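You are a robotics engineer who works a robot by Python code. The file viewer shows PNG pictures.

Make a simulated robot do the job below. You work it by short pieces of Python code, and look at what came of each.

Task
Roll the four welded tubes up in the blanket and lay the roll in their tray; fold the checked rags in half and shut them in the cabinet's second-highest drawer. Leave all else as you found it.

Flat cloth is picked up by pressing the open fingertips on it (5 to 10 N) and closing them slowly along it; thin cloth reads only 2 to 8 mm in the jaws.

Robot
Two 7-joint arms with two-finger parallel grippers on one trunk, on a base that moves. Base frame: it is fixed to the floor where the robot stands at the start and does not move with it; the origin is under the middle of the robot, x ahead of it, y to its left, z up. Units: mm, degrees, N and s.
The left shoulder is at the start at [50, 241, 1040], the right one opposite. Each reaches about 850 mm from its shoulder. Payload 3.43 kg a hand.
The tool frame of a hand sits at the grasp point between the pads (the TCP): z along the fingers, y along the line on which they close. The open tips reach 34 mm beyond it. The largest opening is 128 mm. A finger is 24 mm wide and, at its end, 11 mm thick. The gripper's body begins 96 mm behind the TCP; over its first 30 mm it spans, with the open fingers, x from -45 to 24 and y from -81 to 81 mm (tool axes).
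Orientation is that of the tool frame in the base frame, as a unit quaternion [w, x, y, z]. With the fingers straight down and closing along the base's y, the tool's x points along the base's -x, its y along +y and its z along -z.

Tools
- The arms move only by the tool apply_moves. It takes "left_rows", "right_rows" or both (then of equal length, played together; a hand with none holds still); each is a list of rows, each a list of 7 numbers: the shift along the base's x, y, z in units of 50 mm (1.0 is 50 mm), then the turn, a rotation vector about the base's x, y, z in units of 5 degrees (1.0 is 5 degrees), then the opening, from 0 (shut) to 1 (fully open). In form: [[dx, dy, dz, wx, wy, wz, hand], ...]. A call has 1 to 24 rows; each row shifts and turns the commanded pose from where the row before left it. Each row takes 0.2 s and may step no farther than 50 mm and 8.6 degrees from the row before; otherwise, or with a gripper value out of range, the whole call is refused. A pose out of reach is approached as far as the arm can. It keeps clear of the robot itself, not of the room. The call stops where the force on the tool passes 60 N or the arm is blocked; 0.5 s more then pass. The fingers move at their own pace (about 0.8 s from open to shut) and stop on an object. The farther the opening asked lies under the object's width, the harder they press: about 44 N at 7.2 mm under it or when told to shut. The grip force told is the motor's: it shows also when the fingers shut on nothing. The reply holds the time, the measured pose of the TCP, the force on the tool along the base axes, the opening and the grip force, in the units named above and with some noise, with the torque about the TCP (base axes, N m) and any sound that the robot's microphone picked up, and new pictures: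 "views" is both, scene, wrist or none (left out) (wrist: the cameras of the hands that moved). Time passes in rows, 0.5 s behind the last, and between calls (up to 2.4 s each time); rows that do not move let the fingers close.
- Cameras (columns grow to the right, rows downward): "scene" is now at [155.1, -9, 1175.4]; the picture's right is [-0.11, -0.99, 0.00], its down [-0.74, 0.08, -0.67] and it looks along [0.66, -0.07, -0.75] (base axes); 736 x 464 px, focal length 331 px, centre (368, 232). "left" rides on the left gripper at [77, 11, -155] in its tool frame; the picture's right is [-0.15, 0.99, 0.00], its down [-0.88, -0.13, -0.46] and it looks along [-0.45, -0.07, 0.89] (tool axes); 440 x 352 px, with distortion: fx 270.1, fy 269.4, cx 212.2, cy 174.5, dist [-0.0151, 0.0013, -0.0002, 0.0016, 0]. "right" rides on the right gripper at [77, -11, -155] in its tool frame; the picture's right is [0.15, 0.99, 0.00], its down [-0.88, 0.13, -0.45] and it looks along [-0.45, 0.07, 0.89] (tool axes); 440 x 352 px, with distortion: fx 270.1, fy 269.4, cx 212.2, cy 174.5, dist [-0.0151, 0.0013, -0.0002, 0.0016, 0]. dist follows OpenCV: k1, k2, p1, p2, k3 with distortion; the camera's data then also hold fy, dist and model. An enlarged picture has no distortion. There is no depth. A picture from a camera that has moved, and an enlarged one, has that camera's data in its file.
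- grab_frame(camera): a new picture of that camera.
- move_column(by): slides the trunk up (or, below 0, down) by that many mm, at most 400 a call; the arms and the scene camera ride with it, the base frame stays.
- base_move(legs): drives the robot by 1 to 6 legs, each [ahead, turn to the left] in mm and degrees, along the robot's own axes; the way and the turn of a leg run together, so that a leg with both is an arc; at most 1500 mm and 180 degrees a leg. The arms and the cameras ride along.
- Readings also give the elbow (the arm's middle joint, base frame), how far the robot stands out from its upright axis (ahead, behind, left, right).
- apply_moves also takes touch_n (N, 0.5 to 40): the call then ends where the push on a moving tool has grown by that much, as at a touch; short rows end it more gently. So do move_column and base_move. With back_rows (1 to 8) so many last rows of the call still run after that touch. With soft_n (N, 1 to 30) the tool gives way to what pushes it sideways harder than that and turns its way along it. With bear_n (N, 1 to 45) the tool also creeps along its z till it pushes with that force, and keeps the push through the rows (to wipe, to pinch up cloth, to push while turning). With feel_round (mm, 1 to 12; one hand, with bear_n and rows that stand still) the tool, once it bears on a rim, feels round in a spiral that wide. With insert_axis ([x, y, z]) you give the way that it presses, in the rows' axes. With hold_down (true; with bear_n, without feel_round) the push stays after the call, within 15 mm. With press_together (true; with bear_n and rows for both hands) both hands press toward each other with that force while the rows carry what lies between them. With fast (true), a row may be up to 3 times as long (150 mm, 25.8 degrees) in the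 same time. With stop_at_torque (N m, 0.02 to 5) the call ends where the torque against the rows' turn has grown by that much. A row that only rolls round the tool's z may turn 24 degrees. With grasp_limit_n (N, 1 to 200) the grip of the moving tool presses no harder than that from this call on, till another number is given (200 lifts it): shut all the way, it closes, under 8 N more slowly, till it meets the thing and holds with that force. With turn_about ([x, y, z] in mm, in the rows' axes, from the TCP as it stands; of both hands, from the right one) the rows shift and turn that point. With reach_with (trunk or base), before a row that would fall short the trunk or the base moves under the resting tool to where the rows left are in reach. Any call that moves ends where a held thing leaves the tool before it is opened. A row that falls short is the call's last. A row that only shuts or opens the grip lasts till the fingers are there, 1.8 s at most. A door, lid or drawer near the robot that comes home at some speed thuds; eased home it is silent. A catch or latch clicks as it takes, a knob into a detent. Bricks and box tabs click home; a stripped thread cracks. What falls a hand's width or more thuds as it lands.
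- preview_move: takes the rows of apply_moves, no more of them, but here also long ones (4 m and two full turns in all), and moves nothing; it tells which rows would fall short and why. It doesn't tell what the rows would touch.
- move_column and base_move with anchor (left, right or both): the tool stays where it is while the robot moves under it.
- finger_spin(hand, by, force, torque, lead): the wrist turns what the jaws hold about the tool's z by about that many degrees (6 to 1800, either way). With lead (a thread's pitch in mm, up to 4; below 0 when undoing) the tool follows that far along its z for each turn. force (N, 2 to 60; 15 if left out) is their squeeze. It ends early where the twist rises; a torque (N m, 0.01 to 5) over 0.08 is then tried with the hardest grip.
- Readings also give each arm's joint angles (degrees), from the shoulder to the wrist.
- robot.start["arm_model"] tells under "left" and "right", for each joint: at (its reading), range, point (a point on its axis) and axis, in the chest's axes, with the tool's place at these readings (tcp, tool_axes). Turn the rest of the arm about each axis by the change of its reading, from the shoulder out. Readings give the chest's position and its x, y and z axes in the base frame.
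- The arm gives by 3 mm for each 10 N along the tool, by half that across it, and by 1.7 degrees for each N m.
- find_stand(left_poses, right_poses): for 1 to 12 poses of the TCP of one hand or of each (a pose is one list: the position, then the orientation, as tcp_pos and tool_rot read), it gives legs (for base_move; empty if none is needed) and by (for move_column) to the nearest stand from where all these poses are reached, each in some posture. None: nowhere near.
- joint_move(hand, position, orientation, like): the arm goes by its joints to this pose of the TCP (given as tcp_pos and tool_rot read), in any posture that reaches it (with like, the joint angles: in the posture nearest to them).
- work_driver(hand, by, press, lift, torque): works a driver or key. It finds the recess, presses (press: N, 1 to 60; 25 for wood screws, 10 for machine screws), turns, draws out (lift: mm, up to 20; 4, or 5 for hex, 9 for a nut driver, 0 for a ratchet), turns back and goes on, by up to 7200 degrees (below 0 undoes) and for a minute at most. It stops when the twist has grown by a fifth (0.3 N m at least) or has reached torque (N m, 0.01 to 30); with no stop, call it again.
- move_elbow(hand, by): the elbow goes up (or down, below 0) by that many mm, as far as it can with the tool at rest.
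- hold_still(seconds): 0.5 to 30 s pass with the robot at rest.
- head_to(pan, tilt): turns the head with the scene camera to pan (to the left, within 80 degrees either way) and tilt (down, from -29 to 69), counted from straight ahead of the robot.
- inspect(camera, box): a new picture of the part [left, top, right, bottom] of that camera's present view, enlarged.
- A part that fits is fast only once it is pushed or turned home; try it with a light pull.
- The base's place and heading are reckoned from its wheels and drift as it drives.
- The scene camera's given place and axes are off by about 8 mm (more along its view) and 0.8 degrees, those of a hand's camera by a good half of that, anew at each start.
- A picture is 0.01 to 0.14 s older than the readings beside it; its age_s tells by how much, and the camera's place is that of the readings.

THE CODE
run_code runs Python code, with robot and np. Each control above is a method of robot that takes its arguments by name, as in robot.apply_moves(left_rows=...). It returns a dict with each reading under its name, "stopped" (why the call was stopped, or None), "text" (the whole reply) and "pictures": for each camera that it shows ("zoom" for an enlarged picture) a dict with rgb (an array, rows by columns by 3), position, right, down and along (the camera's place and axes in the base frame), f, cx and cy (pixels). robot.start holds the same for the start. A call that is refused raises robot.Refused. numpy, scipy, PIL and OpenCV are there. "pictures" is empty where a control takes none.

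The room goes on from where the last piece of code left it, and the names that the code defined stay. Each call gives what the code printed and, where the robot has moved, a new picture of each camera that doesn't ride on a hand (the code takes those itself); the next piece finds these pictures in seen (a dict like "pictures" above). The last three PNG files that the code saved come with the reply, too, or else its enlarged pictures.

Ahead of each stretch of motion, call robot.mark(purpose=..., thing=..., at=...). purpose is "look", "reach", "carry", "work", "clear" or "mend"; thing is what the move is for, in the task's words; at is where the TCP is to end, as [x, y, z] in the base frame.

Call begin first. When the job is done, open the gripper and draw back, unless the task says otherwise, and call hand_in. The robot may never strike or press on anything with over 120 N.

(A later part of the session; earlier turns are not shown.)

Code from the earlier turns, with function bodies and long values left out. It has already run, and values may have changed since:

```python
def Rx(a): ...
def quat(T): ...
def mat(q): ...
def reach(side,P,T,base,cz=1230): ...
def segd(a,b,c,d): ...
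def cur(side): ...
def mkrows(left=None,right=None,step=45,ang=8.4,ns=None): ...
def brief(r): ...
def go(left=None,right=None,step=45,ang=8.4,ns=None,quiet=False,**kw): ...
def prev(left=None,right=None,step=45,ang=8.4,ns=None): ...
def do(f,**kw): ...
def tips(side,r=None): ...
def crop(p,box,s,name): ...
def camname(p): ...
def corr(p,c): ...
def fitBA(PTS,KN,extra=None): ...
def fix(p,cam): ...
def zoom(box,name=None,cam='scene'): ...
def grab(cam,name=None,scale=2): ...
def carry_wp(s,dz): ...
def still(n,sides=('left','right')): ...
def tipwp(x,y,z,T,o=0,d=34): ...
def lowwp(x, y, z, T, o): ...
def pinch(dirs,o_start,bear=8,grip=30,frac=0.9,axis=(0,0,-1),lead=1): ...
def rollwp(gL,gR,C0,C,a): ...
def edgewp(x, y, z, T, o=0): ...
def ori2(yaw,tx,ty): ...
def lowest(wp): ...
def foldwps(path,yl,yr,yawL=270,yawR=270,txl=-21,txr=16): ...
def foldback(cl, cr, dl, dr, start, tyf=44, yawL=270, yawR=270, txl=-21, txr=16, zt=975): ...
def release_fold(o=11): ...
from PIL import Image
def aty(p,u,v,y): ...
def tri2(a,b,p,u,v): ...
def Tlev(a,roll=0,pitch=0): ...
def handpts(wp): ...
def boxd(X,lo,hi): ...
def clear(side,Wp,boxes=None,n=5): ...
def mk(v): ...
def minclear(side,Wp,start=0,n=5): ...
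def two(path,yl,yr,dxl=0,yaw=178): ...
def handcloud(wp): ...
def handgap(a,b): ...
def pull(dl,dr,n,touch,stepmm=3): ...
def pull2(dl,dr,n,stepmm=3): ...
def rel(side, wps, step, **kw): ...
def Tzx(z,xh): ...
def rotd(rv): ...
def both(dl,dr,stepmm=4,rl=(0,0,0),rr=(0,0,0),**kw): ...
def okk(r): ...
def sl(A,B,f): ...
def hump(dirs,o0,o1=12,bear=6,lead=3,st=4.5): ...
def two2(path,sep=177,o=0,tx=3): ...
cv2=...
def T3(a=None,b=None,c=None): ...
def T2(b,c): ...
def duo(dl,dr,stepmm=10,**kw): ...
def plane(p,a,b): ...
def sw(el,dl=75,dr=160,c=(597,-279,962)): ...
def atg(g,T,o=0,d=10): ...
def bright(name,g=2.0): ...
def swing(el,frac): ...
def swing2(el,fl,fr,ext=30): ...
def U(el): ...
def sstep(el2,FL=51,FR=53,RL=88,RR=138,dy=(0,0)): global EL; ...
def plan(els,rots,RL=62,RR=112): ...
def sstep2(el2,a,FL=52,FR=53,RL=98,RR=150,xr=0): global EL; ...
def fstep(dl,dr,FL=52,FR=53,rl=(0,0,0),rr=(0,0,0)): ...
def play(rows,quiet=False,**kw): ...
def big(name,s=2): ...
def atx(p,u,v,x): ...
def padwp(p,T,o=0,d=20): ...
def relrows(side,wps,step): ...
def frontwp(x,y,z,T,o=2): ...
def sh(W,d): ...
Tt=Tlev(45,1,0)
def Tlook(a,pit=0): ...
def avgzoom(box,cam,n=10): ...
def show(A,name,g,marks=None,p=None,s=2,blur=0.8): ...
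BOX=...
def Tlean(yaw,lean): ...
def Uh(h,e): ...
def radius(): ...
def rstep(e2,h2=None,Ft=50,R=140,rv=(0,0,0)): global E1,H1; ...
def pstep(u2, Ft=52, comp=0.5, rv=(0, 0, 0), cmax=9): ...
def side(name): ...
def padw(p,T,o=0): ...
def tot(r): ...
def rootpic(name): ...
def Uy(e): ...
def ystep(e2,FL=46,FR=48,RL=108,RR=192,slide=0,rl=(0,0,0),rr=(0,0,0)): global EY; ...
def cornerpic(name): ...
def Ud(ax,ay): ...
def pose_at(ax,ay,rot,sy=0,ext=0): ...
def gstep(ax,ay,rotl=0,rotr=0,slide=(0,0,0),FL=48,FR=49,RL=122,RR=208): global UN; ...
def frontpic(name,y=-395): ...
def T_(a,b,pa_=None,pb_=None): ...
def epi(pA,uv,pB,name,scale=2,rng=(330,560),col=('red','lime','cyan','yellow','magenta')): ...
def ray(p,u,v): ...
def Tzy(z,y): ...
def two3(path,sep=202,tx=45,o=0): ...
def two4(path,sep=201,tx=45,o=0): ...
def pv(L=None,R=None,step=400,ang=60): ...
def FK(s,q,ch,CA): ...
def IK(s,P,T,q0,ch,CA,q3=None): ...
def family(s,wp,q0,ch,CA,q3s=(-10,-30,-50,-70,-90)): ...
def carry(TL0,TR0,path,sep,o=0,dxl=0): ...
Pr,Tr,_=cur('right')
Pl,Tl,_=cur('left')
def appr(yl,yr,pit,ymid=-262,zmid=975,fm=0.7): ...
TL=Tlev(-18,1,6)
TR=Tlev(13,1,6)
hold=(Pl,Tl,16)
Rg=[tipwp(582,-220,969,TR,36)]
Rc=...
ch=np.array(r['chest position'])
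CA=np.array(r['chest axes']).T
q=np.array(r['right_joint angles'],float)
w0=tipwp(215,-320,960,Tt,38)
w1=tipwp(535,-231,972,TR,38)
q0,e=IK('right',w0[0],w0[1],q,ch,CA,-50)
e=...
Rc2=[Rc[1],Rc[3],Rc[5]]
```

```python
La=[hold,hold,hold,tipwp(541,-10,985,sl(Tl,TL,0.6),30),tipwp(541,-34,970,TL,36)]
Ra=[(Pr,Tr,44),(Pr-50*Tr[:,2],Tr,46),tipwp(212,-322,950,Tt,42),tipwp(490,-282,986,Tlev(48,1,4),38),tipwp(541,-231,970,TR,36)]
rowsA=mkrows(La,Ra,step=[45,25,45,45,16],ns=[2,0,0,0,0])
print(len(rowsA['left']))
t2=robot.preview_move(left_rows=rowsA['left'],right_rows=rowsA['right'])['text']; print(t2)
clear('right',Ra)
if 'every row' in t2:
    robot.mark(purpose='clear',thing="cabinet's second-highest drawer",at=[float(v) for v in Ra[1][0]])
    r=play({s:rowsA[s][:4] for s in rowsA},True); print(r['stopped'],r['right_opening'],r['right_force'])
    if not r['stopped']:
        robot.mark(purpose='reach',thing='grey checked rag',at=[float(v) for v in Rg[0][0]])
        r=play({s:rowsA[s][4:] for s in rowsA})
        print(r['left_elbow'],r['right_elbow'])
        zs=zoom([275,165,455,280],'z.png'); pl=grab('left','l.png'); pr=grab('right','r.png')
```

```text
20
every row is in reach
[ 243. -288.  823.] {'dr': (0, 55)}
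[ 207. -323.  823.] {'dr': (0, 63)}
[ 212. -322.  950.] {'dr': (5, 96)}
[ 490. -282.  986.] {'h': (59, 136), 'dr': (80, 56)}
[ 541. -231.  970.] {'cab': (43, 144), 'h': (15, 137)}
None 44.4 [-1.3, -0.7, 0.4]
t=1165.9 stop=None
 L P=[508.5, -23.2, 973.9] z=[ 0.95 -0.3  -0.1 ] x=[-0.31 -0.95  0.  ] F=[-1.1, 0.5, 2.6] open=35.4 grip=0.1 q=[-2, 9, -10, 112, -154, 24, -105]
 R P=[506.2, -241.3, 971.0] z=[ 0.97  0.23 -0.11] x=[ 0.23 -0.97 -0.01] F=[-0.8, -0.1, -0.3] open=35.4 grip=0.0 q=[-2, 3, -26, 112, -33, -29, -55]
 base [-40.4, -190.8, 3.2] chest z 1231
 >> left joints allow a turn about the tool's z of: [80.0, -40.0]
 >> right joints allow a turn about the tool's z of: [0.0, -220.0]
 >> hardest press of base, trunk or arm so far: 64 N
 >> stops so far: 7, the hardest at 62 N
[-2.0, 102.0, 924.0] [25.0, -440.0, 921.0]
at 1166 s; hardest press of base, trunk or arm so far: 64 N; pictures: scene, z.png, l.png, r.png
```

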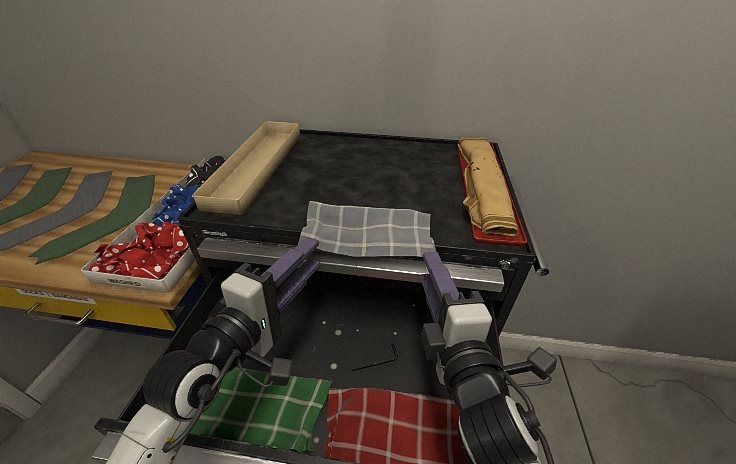

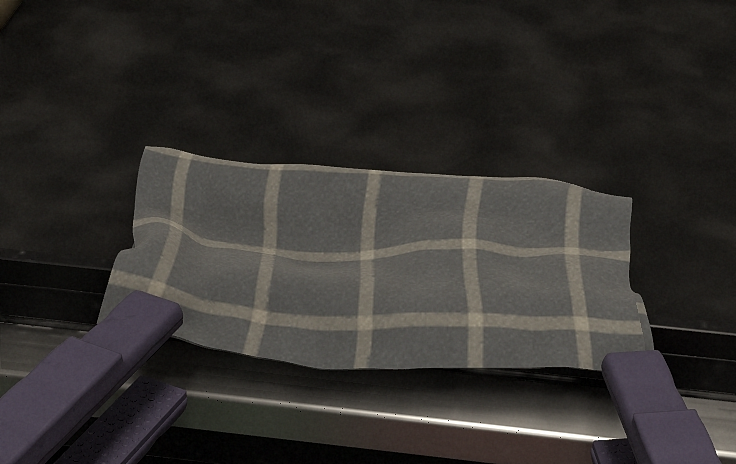

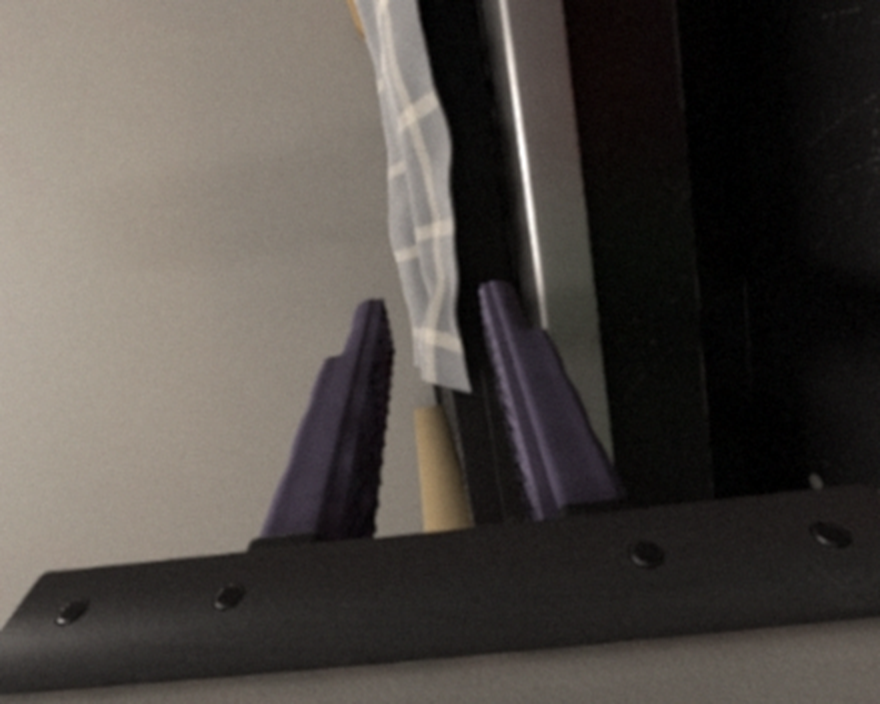

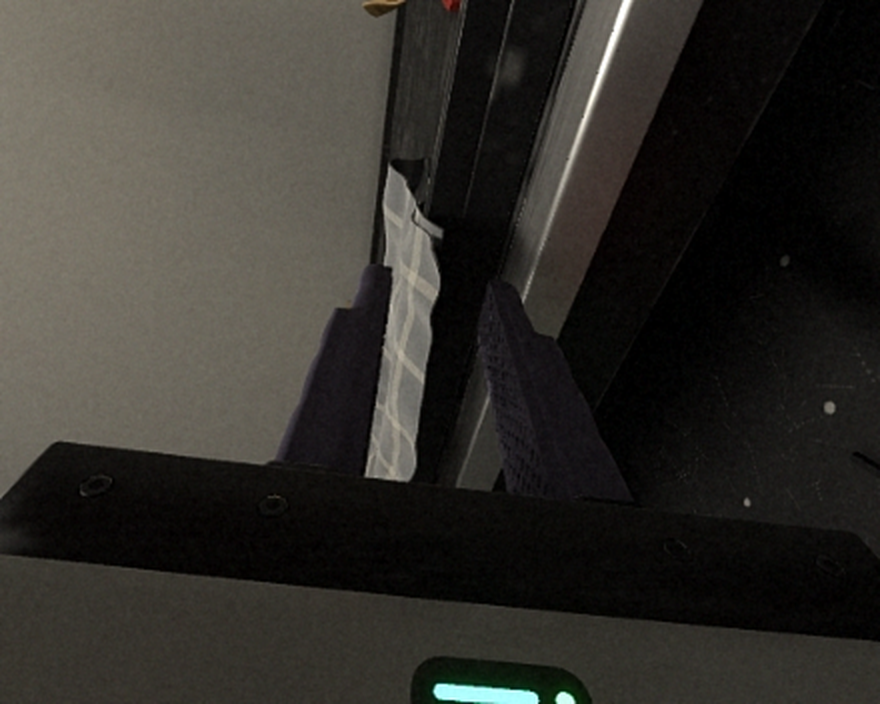

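```python
def avgz(box,cam,name,n=5,top=90,g=0.7,sc=1.5):
    acc=None
    for i in range(n):
        z=zoom(box,None,cam); a=np.asarray(z['rgb']).astype(float); acc=a if acc is None else acc+a
    im=np.clip((acc/n/top)**g*255,0,255).astype(np.uint8)
    Image.fromarray(cv2.resize(im,None,fx=sc,fy=sc,interpolation=cv2.INTER_CUBIC)).save(name); return z
zR=avgz([180,50,290,180],'right','r.png',top=130,sc=2)
zL=avgz([180,110,290,240],'left','l.png',top=150,sc=2)
zS=avgz([420,225,490,275],'scene','z.png',top=130,sc=1.5)
```

```text
at 1166 s; hardest press of base, trunk or arm so far: 64 N; pictures: r.png, l.png, z.png
```

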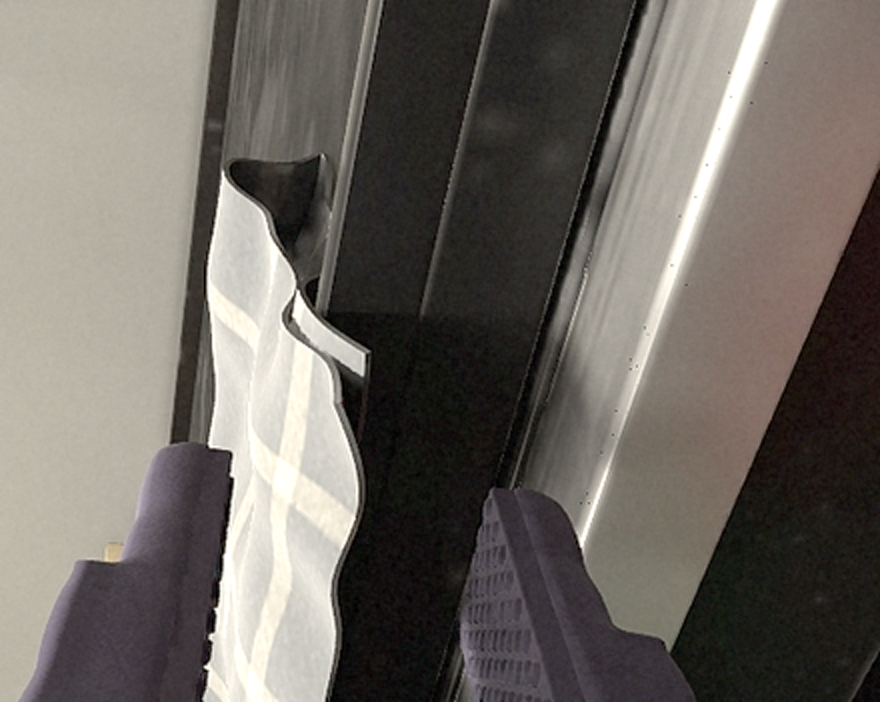

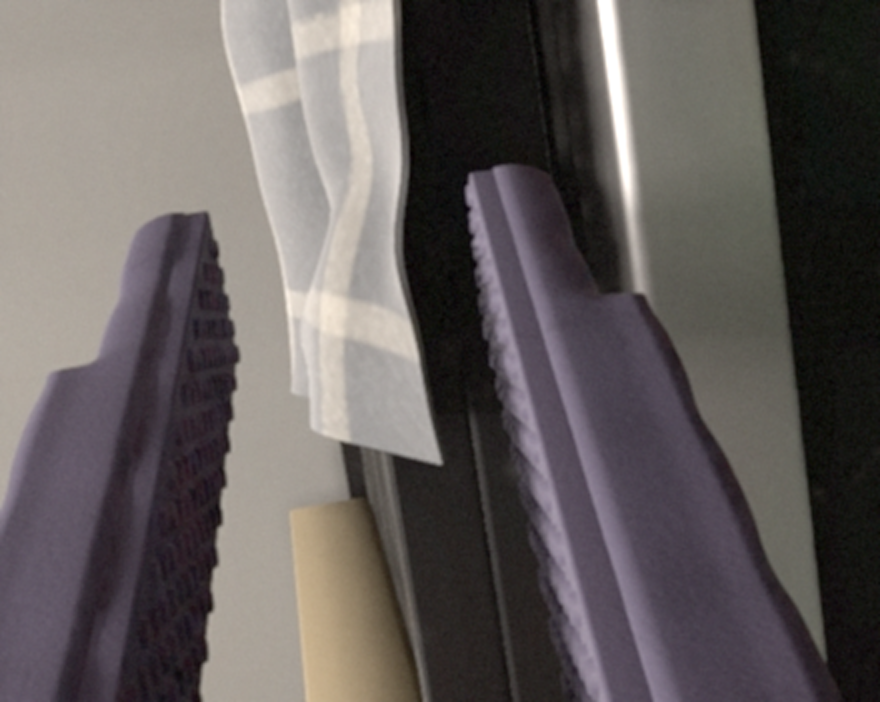

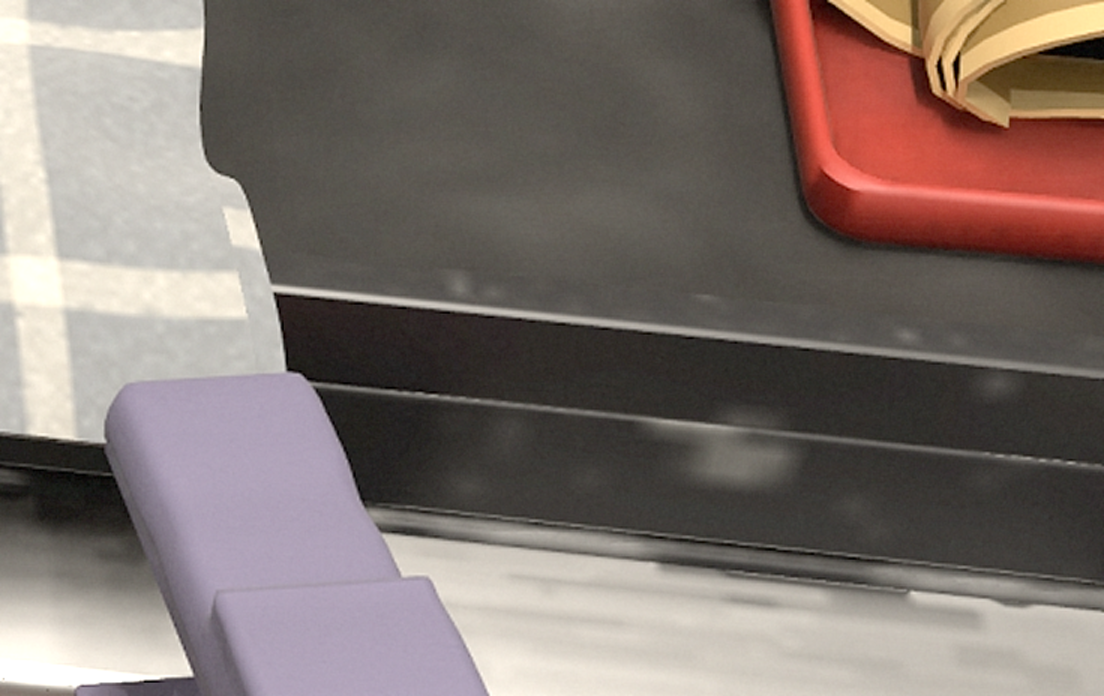

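```python
def line2(pA,a1,a2,sA,pB,b1,b2,sB,y):
    o1,d1=ray(pA,a1[0]/sA,a1[1]/sA); _,d2=ray(pA,a2[0]/sA,a2[1]/sA); n1=np.cross(d1,d2)
    o2,e1=ray(pB,b1[0]/sB,b1[1]/sB); _,e2=ray(pB,b2[0]/sB,b2[1]/sB); n2=np.cross(e1,e2)
    return np.linalg.solve(np.array([n1,n2,[0,1,0]]),np.array([n1@o1,n2@o2,y]))
for y in (-280,-220):
    print('rim',line2(zR,(382,0),(328,310),2,zS,(275,293),(1100,378),1.5,y).round(1),'seam',line2(zR,(492,0),(422,315),2,zS,(312,385),(1100,465),1.5,y).round(1),
      'band bottom',line2(zR,(632,0),(500,470),2,zS,(365,504),(1100,580),1.5,y).round(1))
print('handle edge',atx(zR,760/2,0,555).round(1),atx(zR,590/2,510/2,555).round(1),atx(zL,605/2,0,558).round(1),atx(zL,635/2,250/2,558).round(1))
print('left rim',atx(zL,393/2,460/2,591).round(1),atx(zL,428/2,700/2,592).round(1),'seam',atx(zL,472/2,420/2,591).round(1))
for u,v in [(400,20),(403,150),(400,260),(418,360),(441,463)]: print('left top hem',atx(zL,u/2,v/2,561).round(0))
for u,v in [(338,400),(362,500),(338,600)]: print('right top hem',atx(zR,u/2,v/2,564).round(0))
print('right low corner',atx(zR,368/2,352/2,570).round(0))
print('left ridge',atx(zL,290/2,20/2,590).round(0),atx(zL,330/2,210/2,590).round(0),atx(zL,310/2,300/2,590).round(0),'right ridge',atx(zR,285/2,325/2,590).round(0),atx(zR,248/2,450/2,590).round(0))
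for s in ('left','right'):
    F,H=handpts(cur(s)); print(s,F[np.argmax(F[:,0])].round(1),F[:,2].min().round(1))
```

```text
rim [ 585.8 -280.   968.5] seam [ 586.2 -280.   952.8] band bottom [ 585.4 -280.   933. ]
rim [ 587.8 -220.   967.9] seam [ 587.9 -220.   952.3] band bottom [ 587.2 -220.   932.2]
handle edge [ 555.  -308.6  927. ] [ 555.  -232.   926.5] [558.  -64.7 925.2] [558.  -26.3 926. ]
left rim [591.    8.  966.7] [592.   54.8 967.8] seam [591.    3.3 951.4]
left top hem [561. -67. 956.]
left top hem [561. -48. 959.]
left top hem [561. -31. 962.]
left top hem [561. -15. 962.]
left top hem [561.   2. 961.]
right top hem [ 564. -242.  968.]
right top hem [ 564. -224.  961.]
right top hem [ 564. -203.  961.]
right low corner [ 570. -247.  963.]
left ridge [590. -72. 971.] [590. -39. 970.] [590. -24. 977.] right ridge [ 590. -240.  974.] [ 590. -215.  977.]
left [547.1 -23.  999.1] 937.0
right [ 544.9 -244.8  995.8] 934.0
at 1166 s; hardest press of base, trunk or arm so far: 64 N; pictures: none, as the robot has not moved
```

```python
Lg=[tipwp(552,-39,967.5,TL,40),tipwp(585.5,-50,967.5,TL,40)]; Rg=[tipwp(550,-229,967.5,TR,40),tipwp(583,-222,967.5,TR,40)]
Lc,Rc=carry(TL,TR,[(560,-136,1000,8),(500,-120,1005,25),(470,-50,990,38),(500,35,900,48),(535,35,872,48),(432,35,778,40)],172,dxl=3)
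rows=mkrows(Lg,Rg,step=[12,9])
rr=mkrows(Lg+Lc,Rg+Rc,step=[12,9]+[60]*6,ang=20)
t=robot.preview_move(left_rows=rr['left'],right_rows=rr['right'])['text']; print(len(rr['left']),t)
if 'every row' in t:
    r=play(rows)
    zR=avgz([170,80,290,200],'right','r.png',top=150,sc=2)
    zL=avgz([170,90,290,210],'left','l.png',top=170,sc=2)
    zs=zoom([275,165,455,280],'z.png')
    for s in ('left','right'):
        P,T,o=cur(s); print(s,(P+34*T[:,2]).round(1))
```

```text
18 every row is in reach
t=1168.2 stop=None
 L P=[553.7, -40.4, 970.4] z=[ 0.95 -0.3  -0.11] x=[-0.31 -0.95  0.01] F=[-4.7, 1.3, 2.9] open=40.5 grip=0.0 q=[5, 3, -10, 103, -152, 25, -111]
 R P=[549.9, -228.8, 971.5] z=[ 0.97  0.22 -0.11] x=[ 0.22 -0.98  0.  ] F=[-0.6, -1.5, -0.3] open=39.4 grip=0.1 q=[5, 1, -25, 103, -32, -29, -55]
 base [-40.4, -190.9, 3.2] chest z 1231
 >> left joints allow a turn about the tool's z of: [80.0, -20.0]
 >> right joints allow a turn about the tool's z of: [0.0, -220.0]
 >> hardest press of base, trunk or arm so far: 64 N
 >> stops so far: 7, the hardest at 62 N
left [585.9 -50.7 966.8]
right [ 582.9 -221.4  967.9]
at 1168 s; hardest press of base, trunk or arm so far: 64 N; pictures: scene, r.png, l.png, z.png
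```

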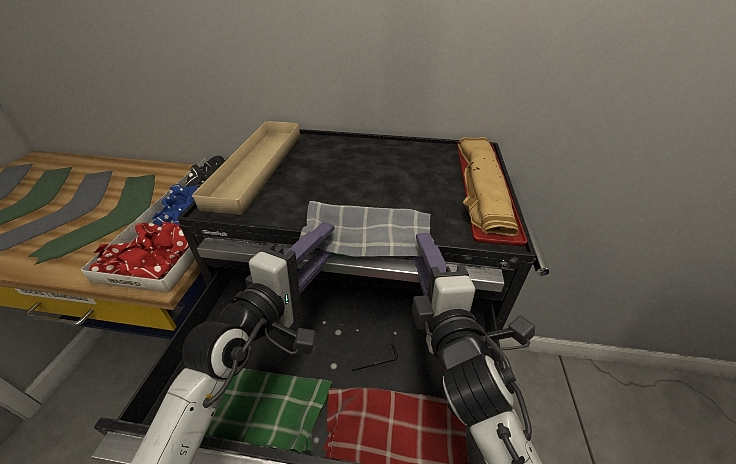

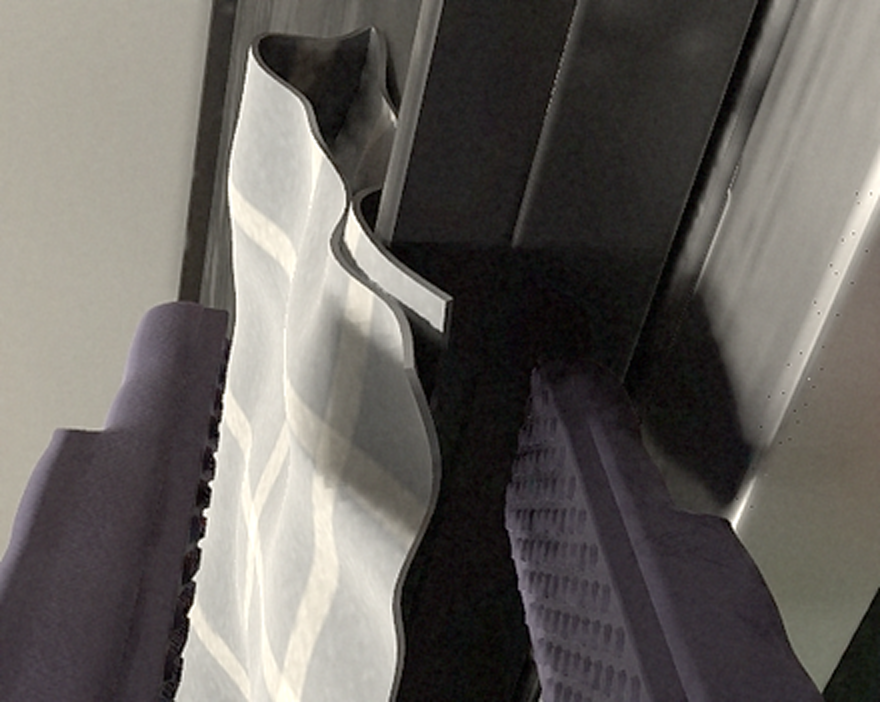

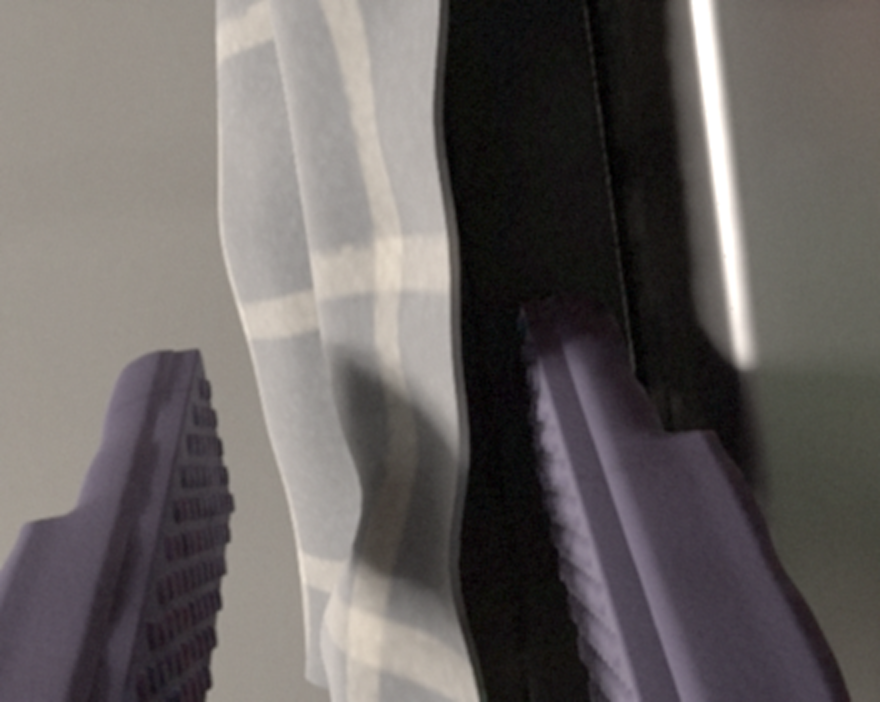

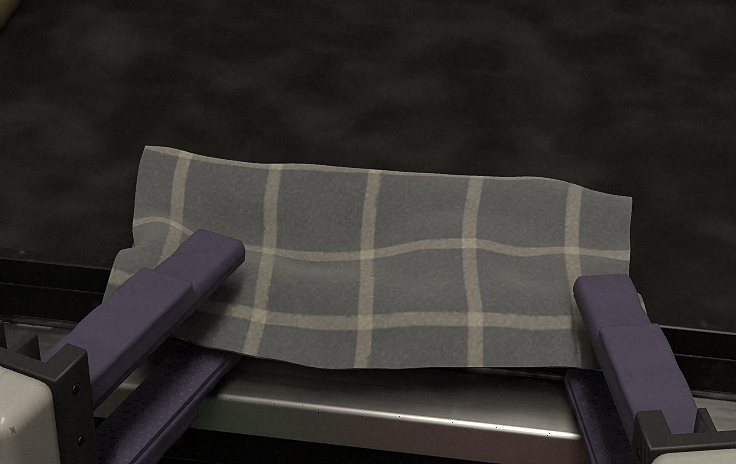

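```python
rows={s:[[0,0,dz/50,0,0,0,o/128] for o,dz in ((32,2.0),(24,2.0),(16,1.2),(10,0.5))]+[[0,0,0,0,0,0,0]] for s in ('left','right')}
r=play(rows,grasp_limit_n=200)
zR=avgz([170,80,290,200],'right','r.png',top=150,sc=2)
zL=avgz([170,90,290,210],'left','l.png',top=170,sc=2)
zs=zoom([275,165,455,280],'z.png')
for s in ('left','right'):
    P,T,o=cur(s); print(s,(P+34*T[:,2]).round(1))
```

```text
t=1174.4 stop=None
 L P=[553.3, -40.0, 976.1] z=[ 0.95 -0.31 -0.11] x=[-0.31 -0.95  0.  ] F=[-2.6, -0.4, 1.0] open=2.7 grip=8.4 q=[5, 3, -10, 104, -153, 26, -110]
 R P=[549.9, -228.8, 977.5] z=[ 0.97  0.22 -0.11] x=[ 0.22 -0.98  0.  ] F=[-0.8, -1.8, -0.8] open=2.6 grip=43.4 q=[5, 1, -25, 104, -32, -30, -56]
 base [-40.4, -190.9, 3.2] chest z 1231
 >> left joints allow a turn about the tool's z of: [80.0, -20.0]
 >> right joints allow a turn about the tool's z of: [0.0, -220.0]
 >> hardest press of base, trunk or arm so far: 64 N
 >> stops so far: 7, the hardest at 62 N
left [585.5 -50.4 972.4]
right [ 582.9 -221.4  973.9]
at 1174 s; hardest press of base, trunk or arm so far: 64 N; pictures: scene, r.png, l.png, z.png
```

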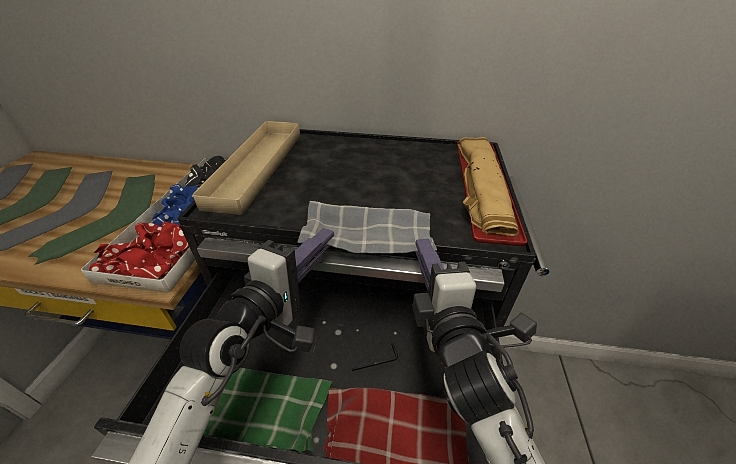

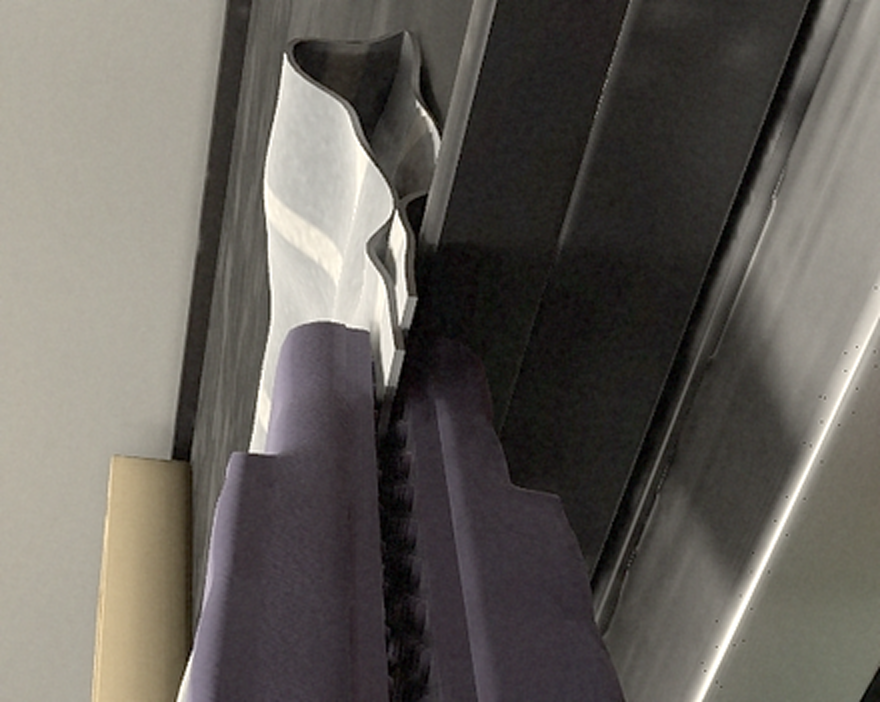

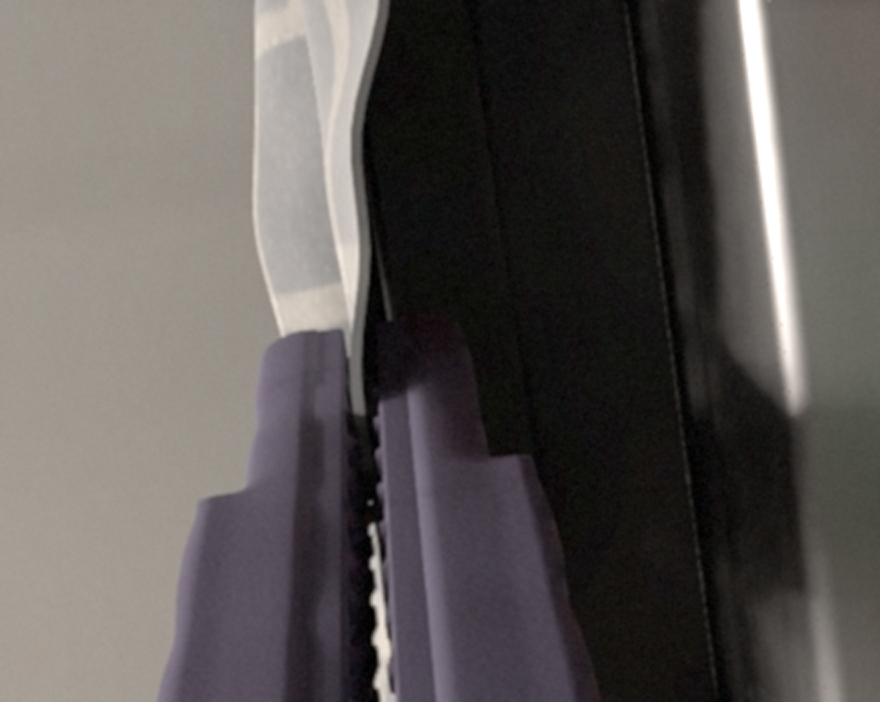

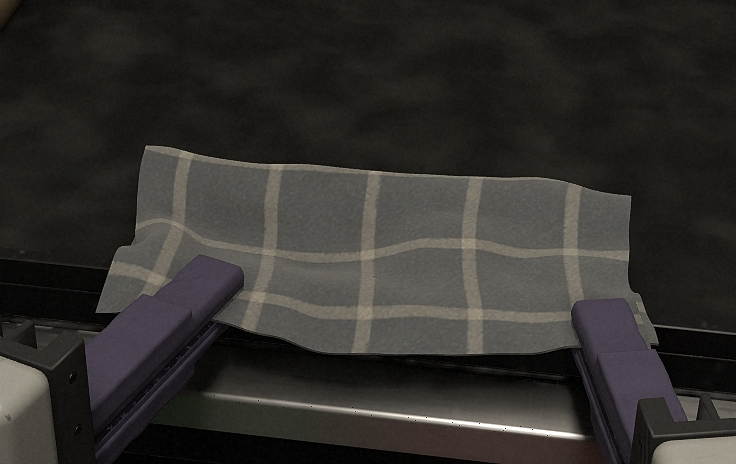

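```python
zL=avgz([195,85,260,160],'left','l.png',n=10,top=70,g=0.6,sc=2.2)
zL2=avgz([170,0,290,150],'left','l2.png',n=10,top=90,g=0.6,sc=2.2)
zR=avgz([195,105,260,170],'right','r.png',n=10,top=90,g=0.6,sc=2.2)
```

```text
at 1174 s; hardest press of base, trunk or arm so far: 64 N; pictures: l.png, l2.png, r.png
```

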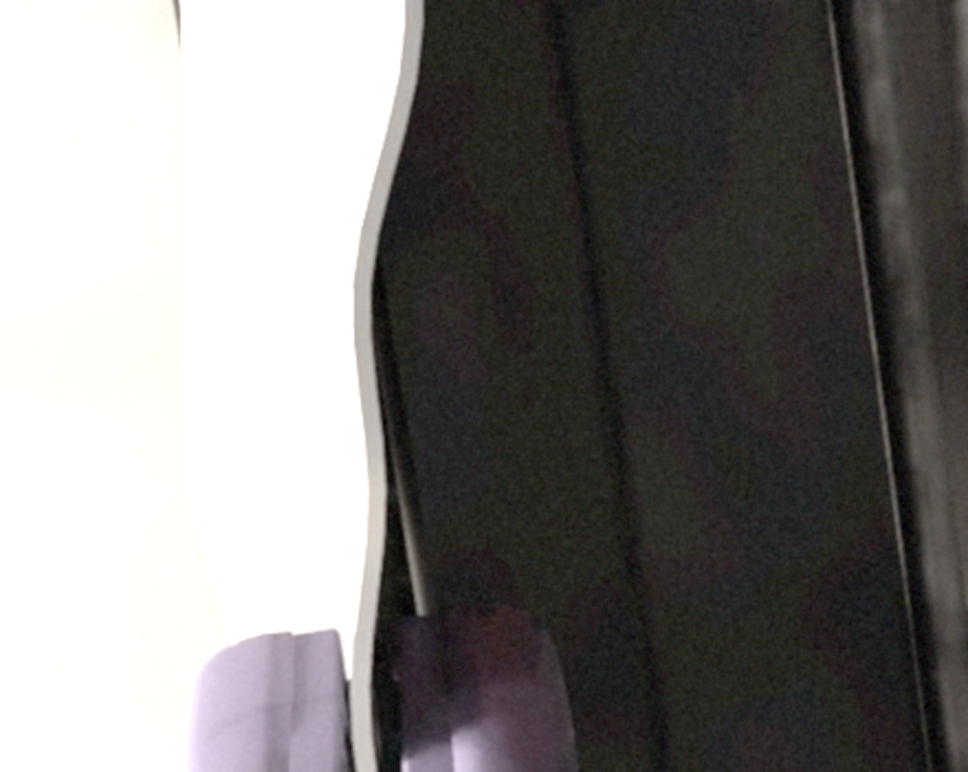

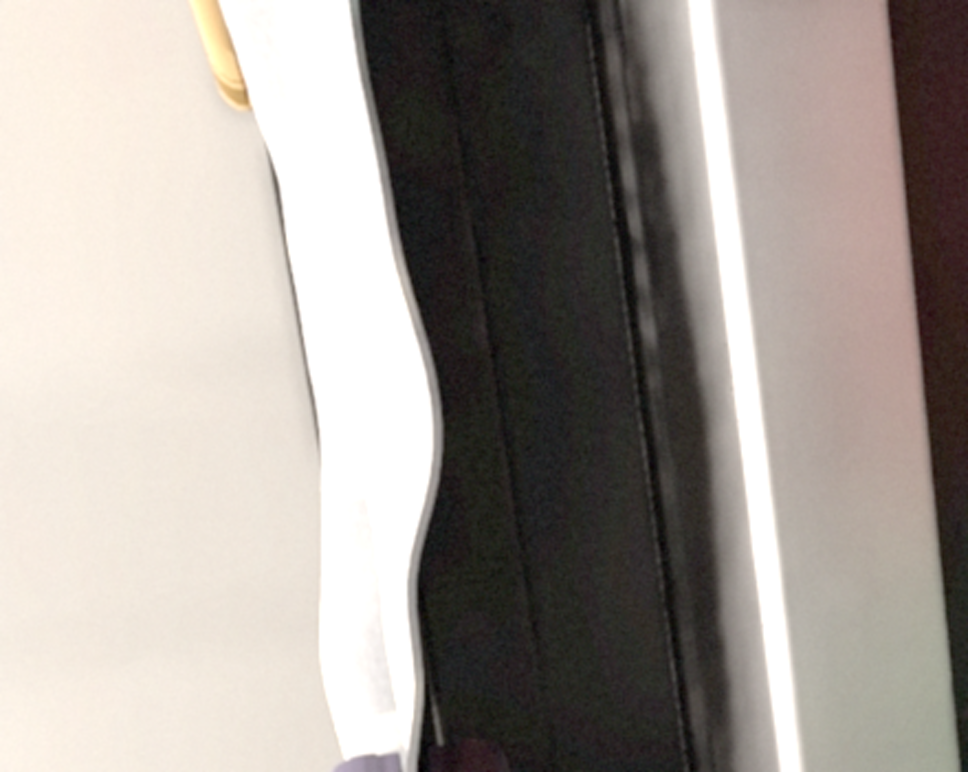

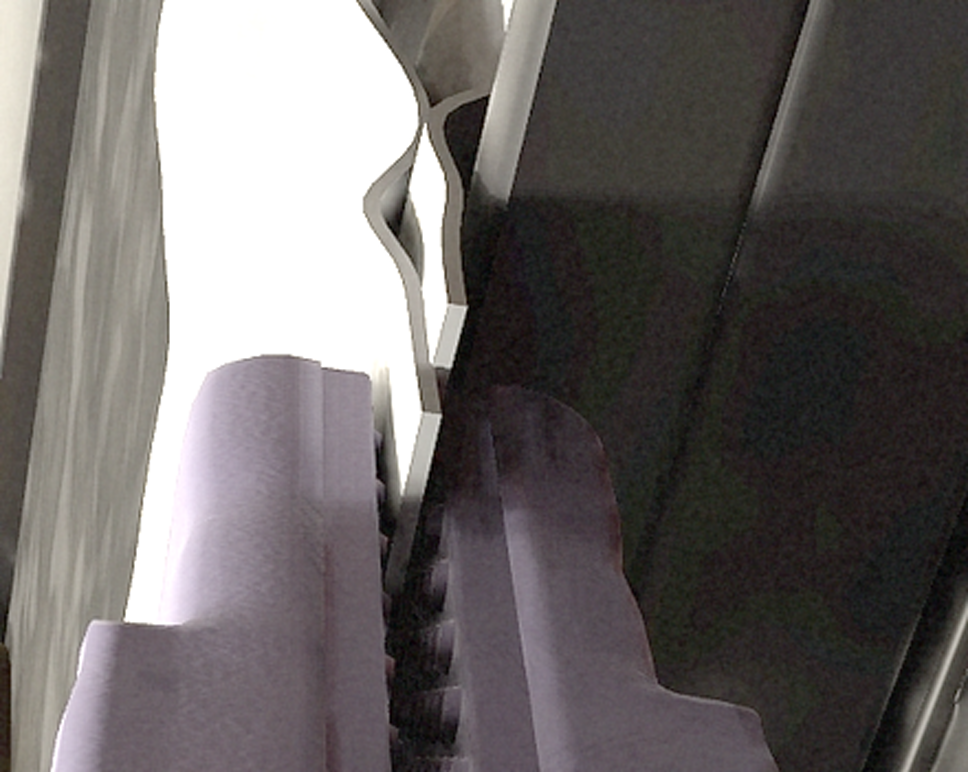

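```python
robot.mark(purpose='carry',thing='grey checked rag',at=[410,35,800])
r=duo([-4,0,22],[-4,0,22],stepmm=8)
zL=avgz([170,60,290,220],'left','l.png',n=6,top=130,g=0.6,sc=2.2)
zs=zoom([275,165,455,280],'z.png')
zR=avgz([170,80,290,200],'right','r.png',top=150,sc=2)
print(r['left_grasp_force'])
```

```text
None
  left [581.6 -49.9 993.8] F [-0.9, 0.6, 0.8] 1.3 open 2.7 z [ 0.946 -0.306 -0.108]
  right [ 578.7 -221.3  995.5] F [0.6, 0.8, -1.5] 1.8 open 2.6 z [ 0.97   0.219 -0.102]
7.9
at 1176 s; hardest press of base, trunk or arm so far: 64 N; pictures: scene, l.png, z.png, r.png
```

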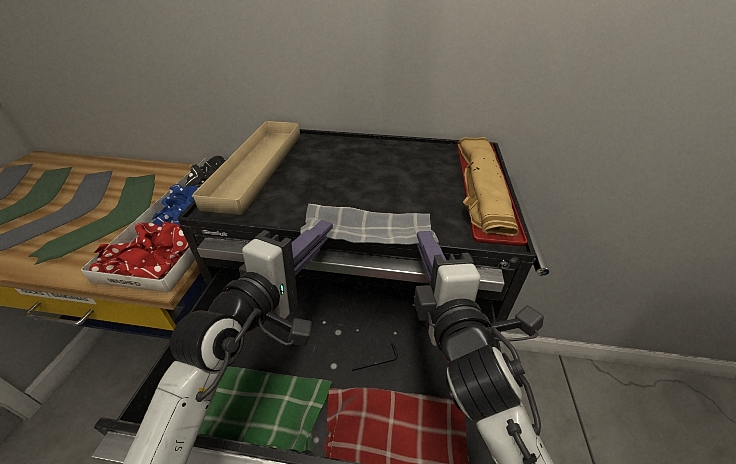

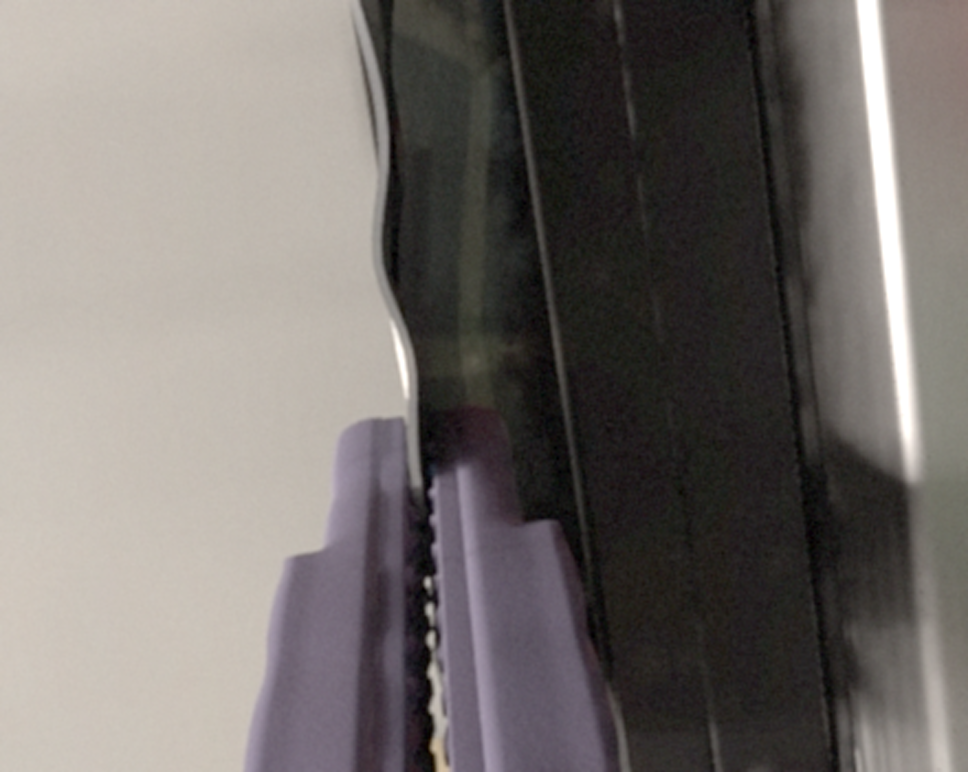

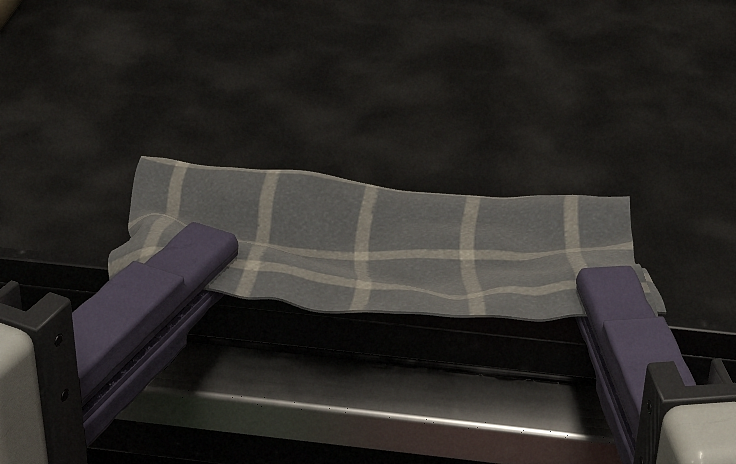

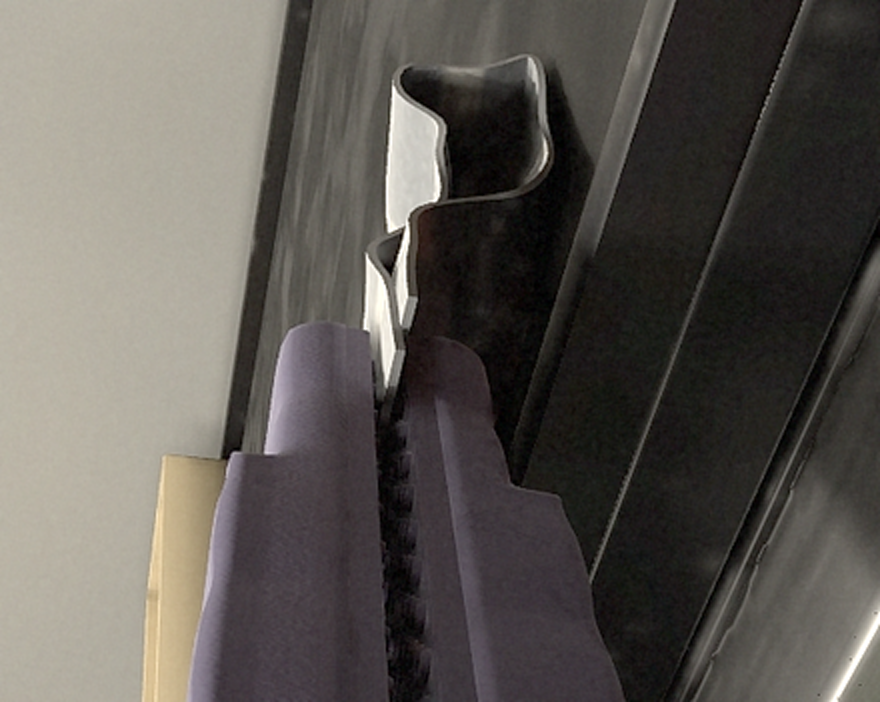

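```python
P1=[(562,-136,1022,12),(532,-130,1052,26),(490,-95,1045,38)]
P2=[(478,-20,990,45),(495,30,915,48),(525,38,880,48),(480,38,820,44),(436,38,780,40)]
Lc,Rc=carry(TL,TR,P1+P2,171.5,dxl=3)
rr=mkrows(Lc,Rc,step=[16,18,22]+[60]*5,ang=20)
t=robot.preview_move(left_rows=rr['left'],right_rows=rr['right'])['text']; print(len(rr['left']),t)
clear('left',Lc); clear('right',Rc)
if 'every row' in t:
    r=play(mkrows(Lc[:3],Rc[:3],step=[14,16,20]))
    print(r['left_elbow'],r['right_elbow'])
    zs=zoom([250,150,470,320],'z.png'); pl=grab('left','l.png'); pr=grab('right','r.png')
```

```text
18 every row is in reach
[ 565.  -50. 1022.] {'cab': (18, 115), 'h': (54, 93)}
[ 535.  -44. 1052.] {'cab': (54, 150)}
[ 493.   -9. 1045.] {}
[481.  66. 990.] {}
[498. 116. 915.] {'h': (42, 129)}
[528. 124. 880.] {'cab': (46, 73), 'h': (12, 89), 'dr': (35, 86)}
[483. 124. 820.] {'cab': (55, 75), 'h': (21, 75), 'dr': (0, 17)}
[439. 124. 780.] {'dr': (0, 0)}
[ 562. -222. 1022.] {'cab': (21, 141), 'h': (55, 107)}
[ 532. -216. 1052.] {'cab': (56, 172)}
[ 490. -181. 1045.] {}
[ 478. -106.  990.] {}
[495. -56. 915.] {'h': (45, 145)}
[525. -48. 880.] {'cab': (49, 86), 'h': (15, 101), 'dr': (36, 95)}
[480. -48. 820.] {'cab': (58, 88), 'h': (24, 88), 'dr': (0, 25)}
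[436. -48. 780.] {'dr': (0, 0)}
t=1178.0 stop=None
 L P=[469.1, 1.4, 1068.6] z=[ 0.68 -0.31 -0.66] x=[-0.25 -0.95  0.19] F=[0.5, 0.4, 0.3] open=2.7 grip=8.1 q=[28, 15, -7, 125, -147, 100, -74]
 R P=[466.0, -188.1, 1068.8] z=[ 0.7   0.22 -0.68] x=[ 0.18 -0.97 -0.14] F=[-0.5, 0.4, -0.3] open=2.6 grip=44.0 q=[29, -11, -29, 120, -9, -105, -67]
 base [-40.4, -190.9, 3.2] chest z 1231
 >> left joints allow a turn about the tool's z of: [130.0, -260.0]
 >> right joints allow a turn about the tool's z of: [10.0, -230.0]
 >> hardest press of base, trunk or arm so far: 64 N
 >> stops so far: 7, the hardest at 62 N
[151.0, 140.0, 977.0] [179.0, -347.0, 976.0]
at 1179 s; hardest press of base, trunk or arm so far: 64 N; pictures: scene, z.png, l.png, r.png
```

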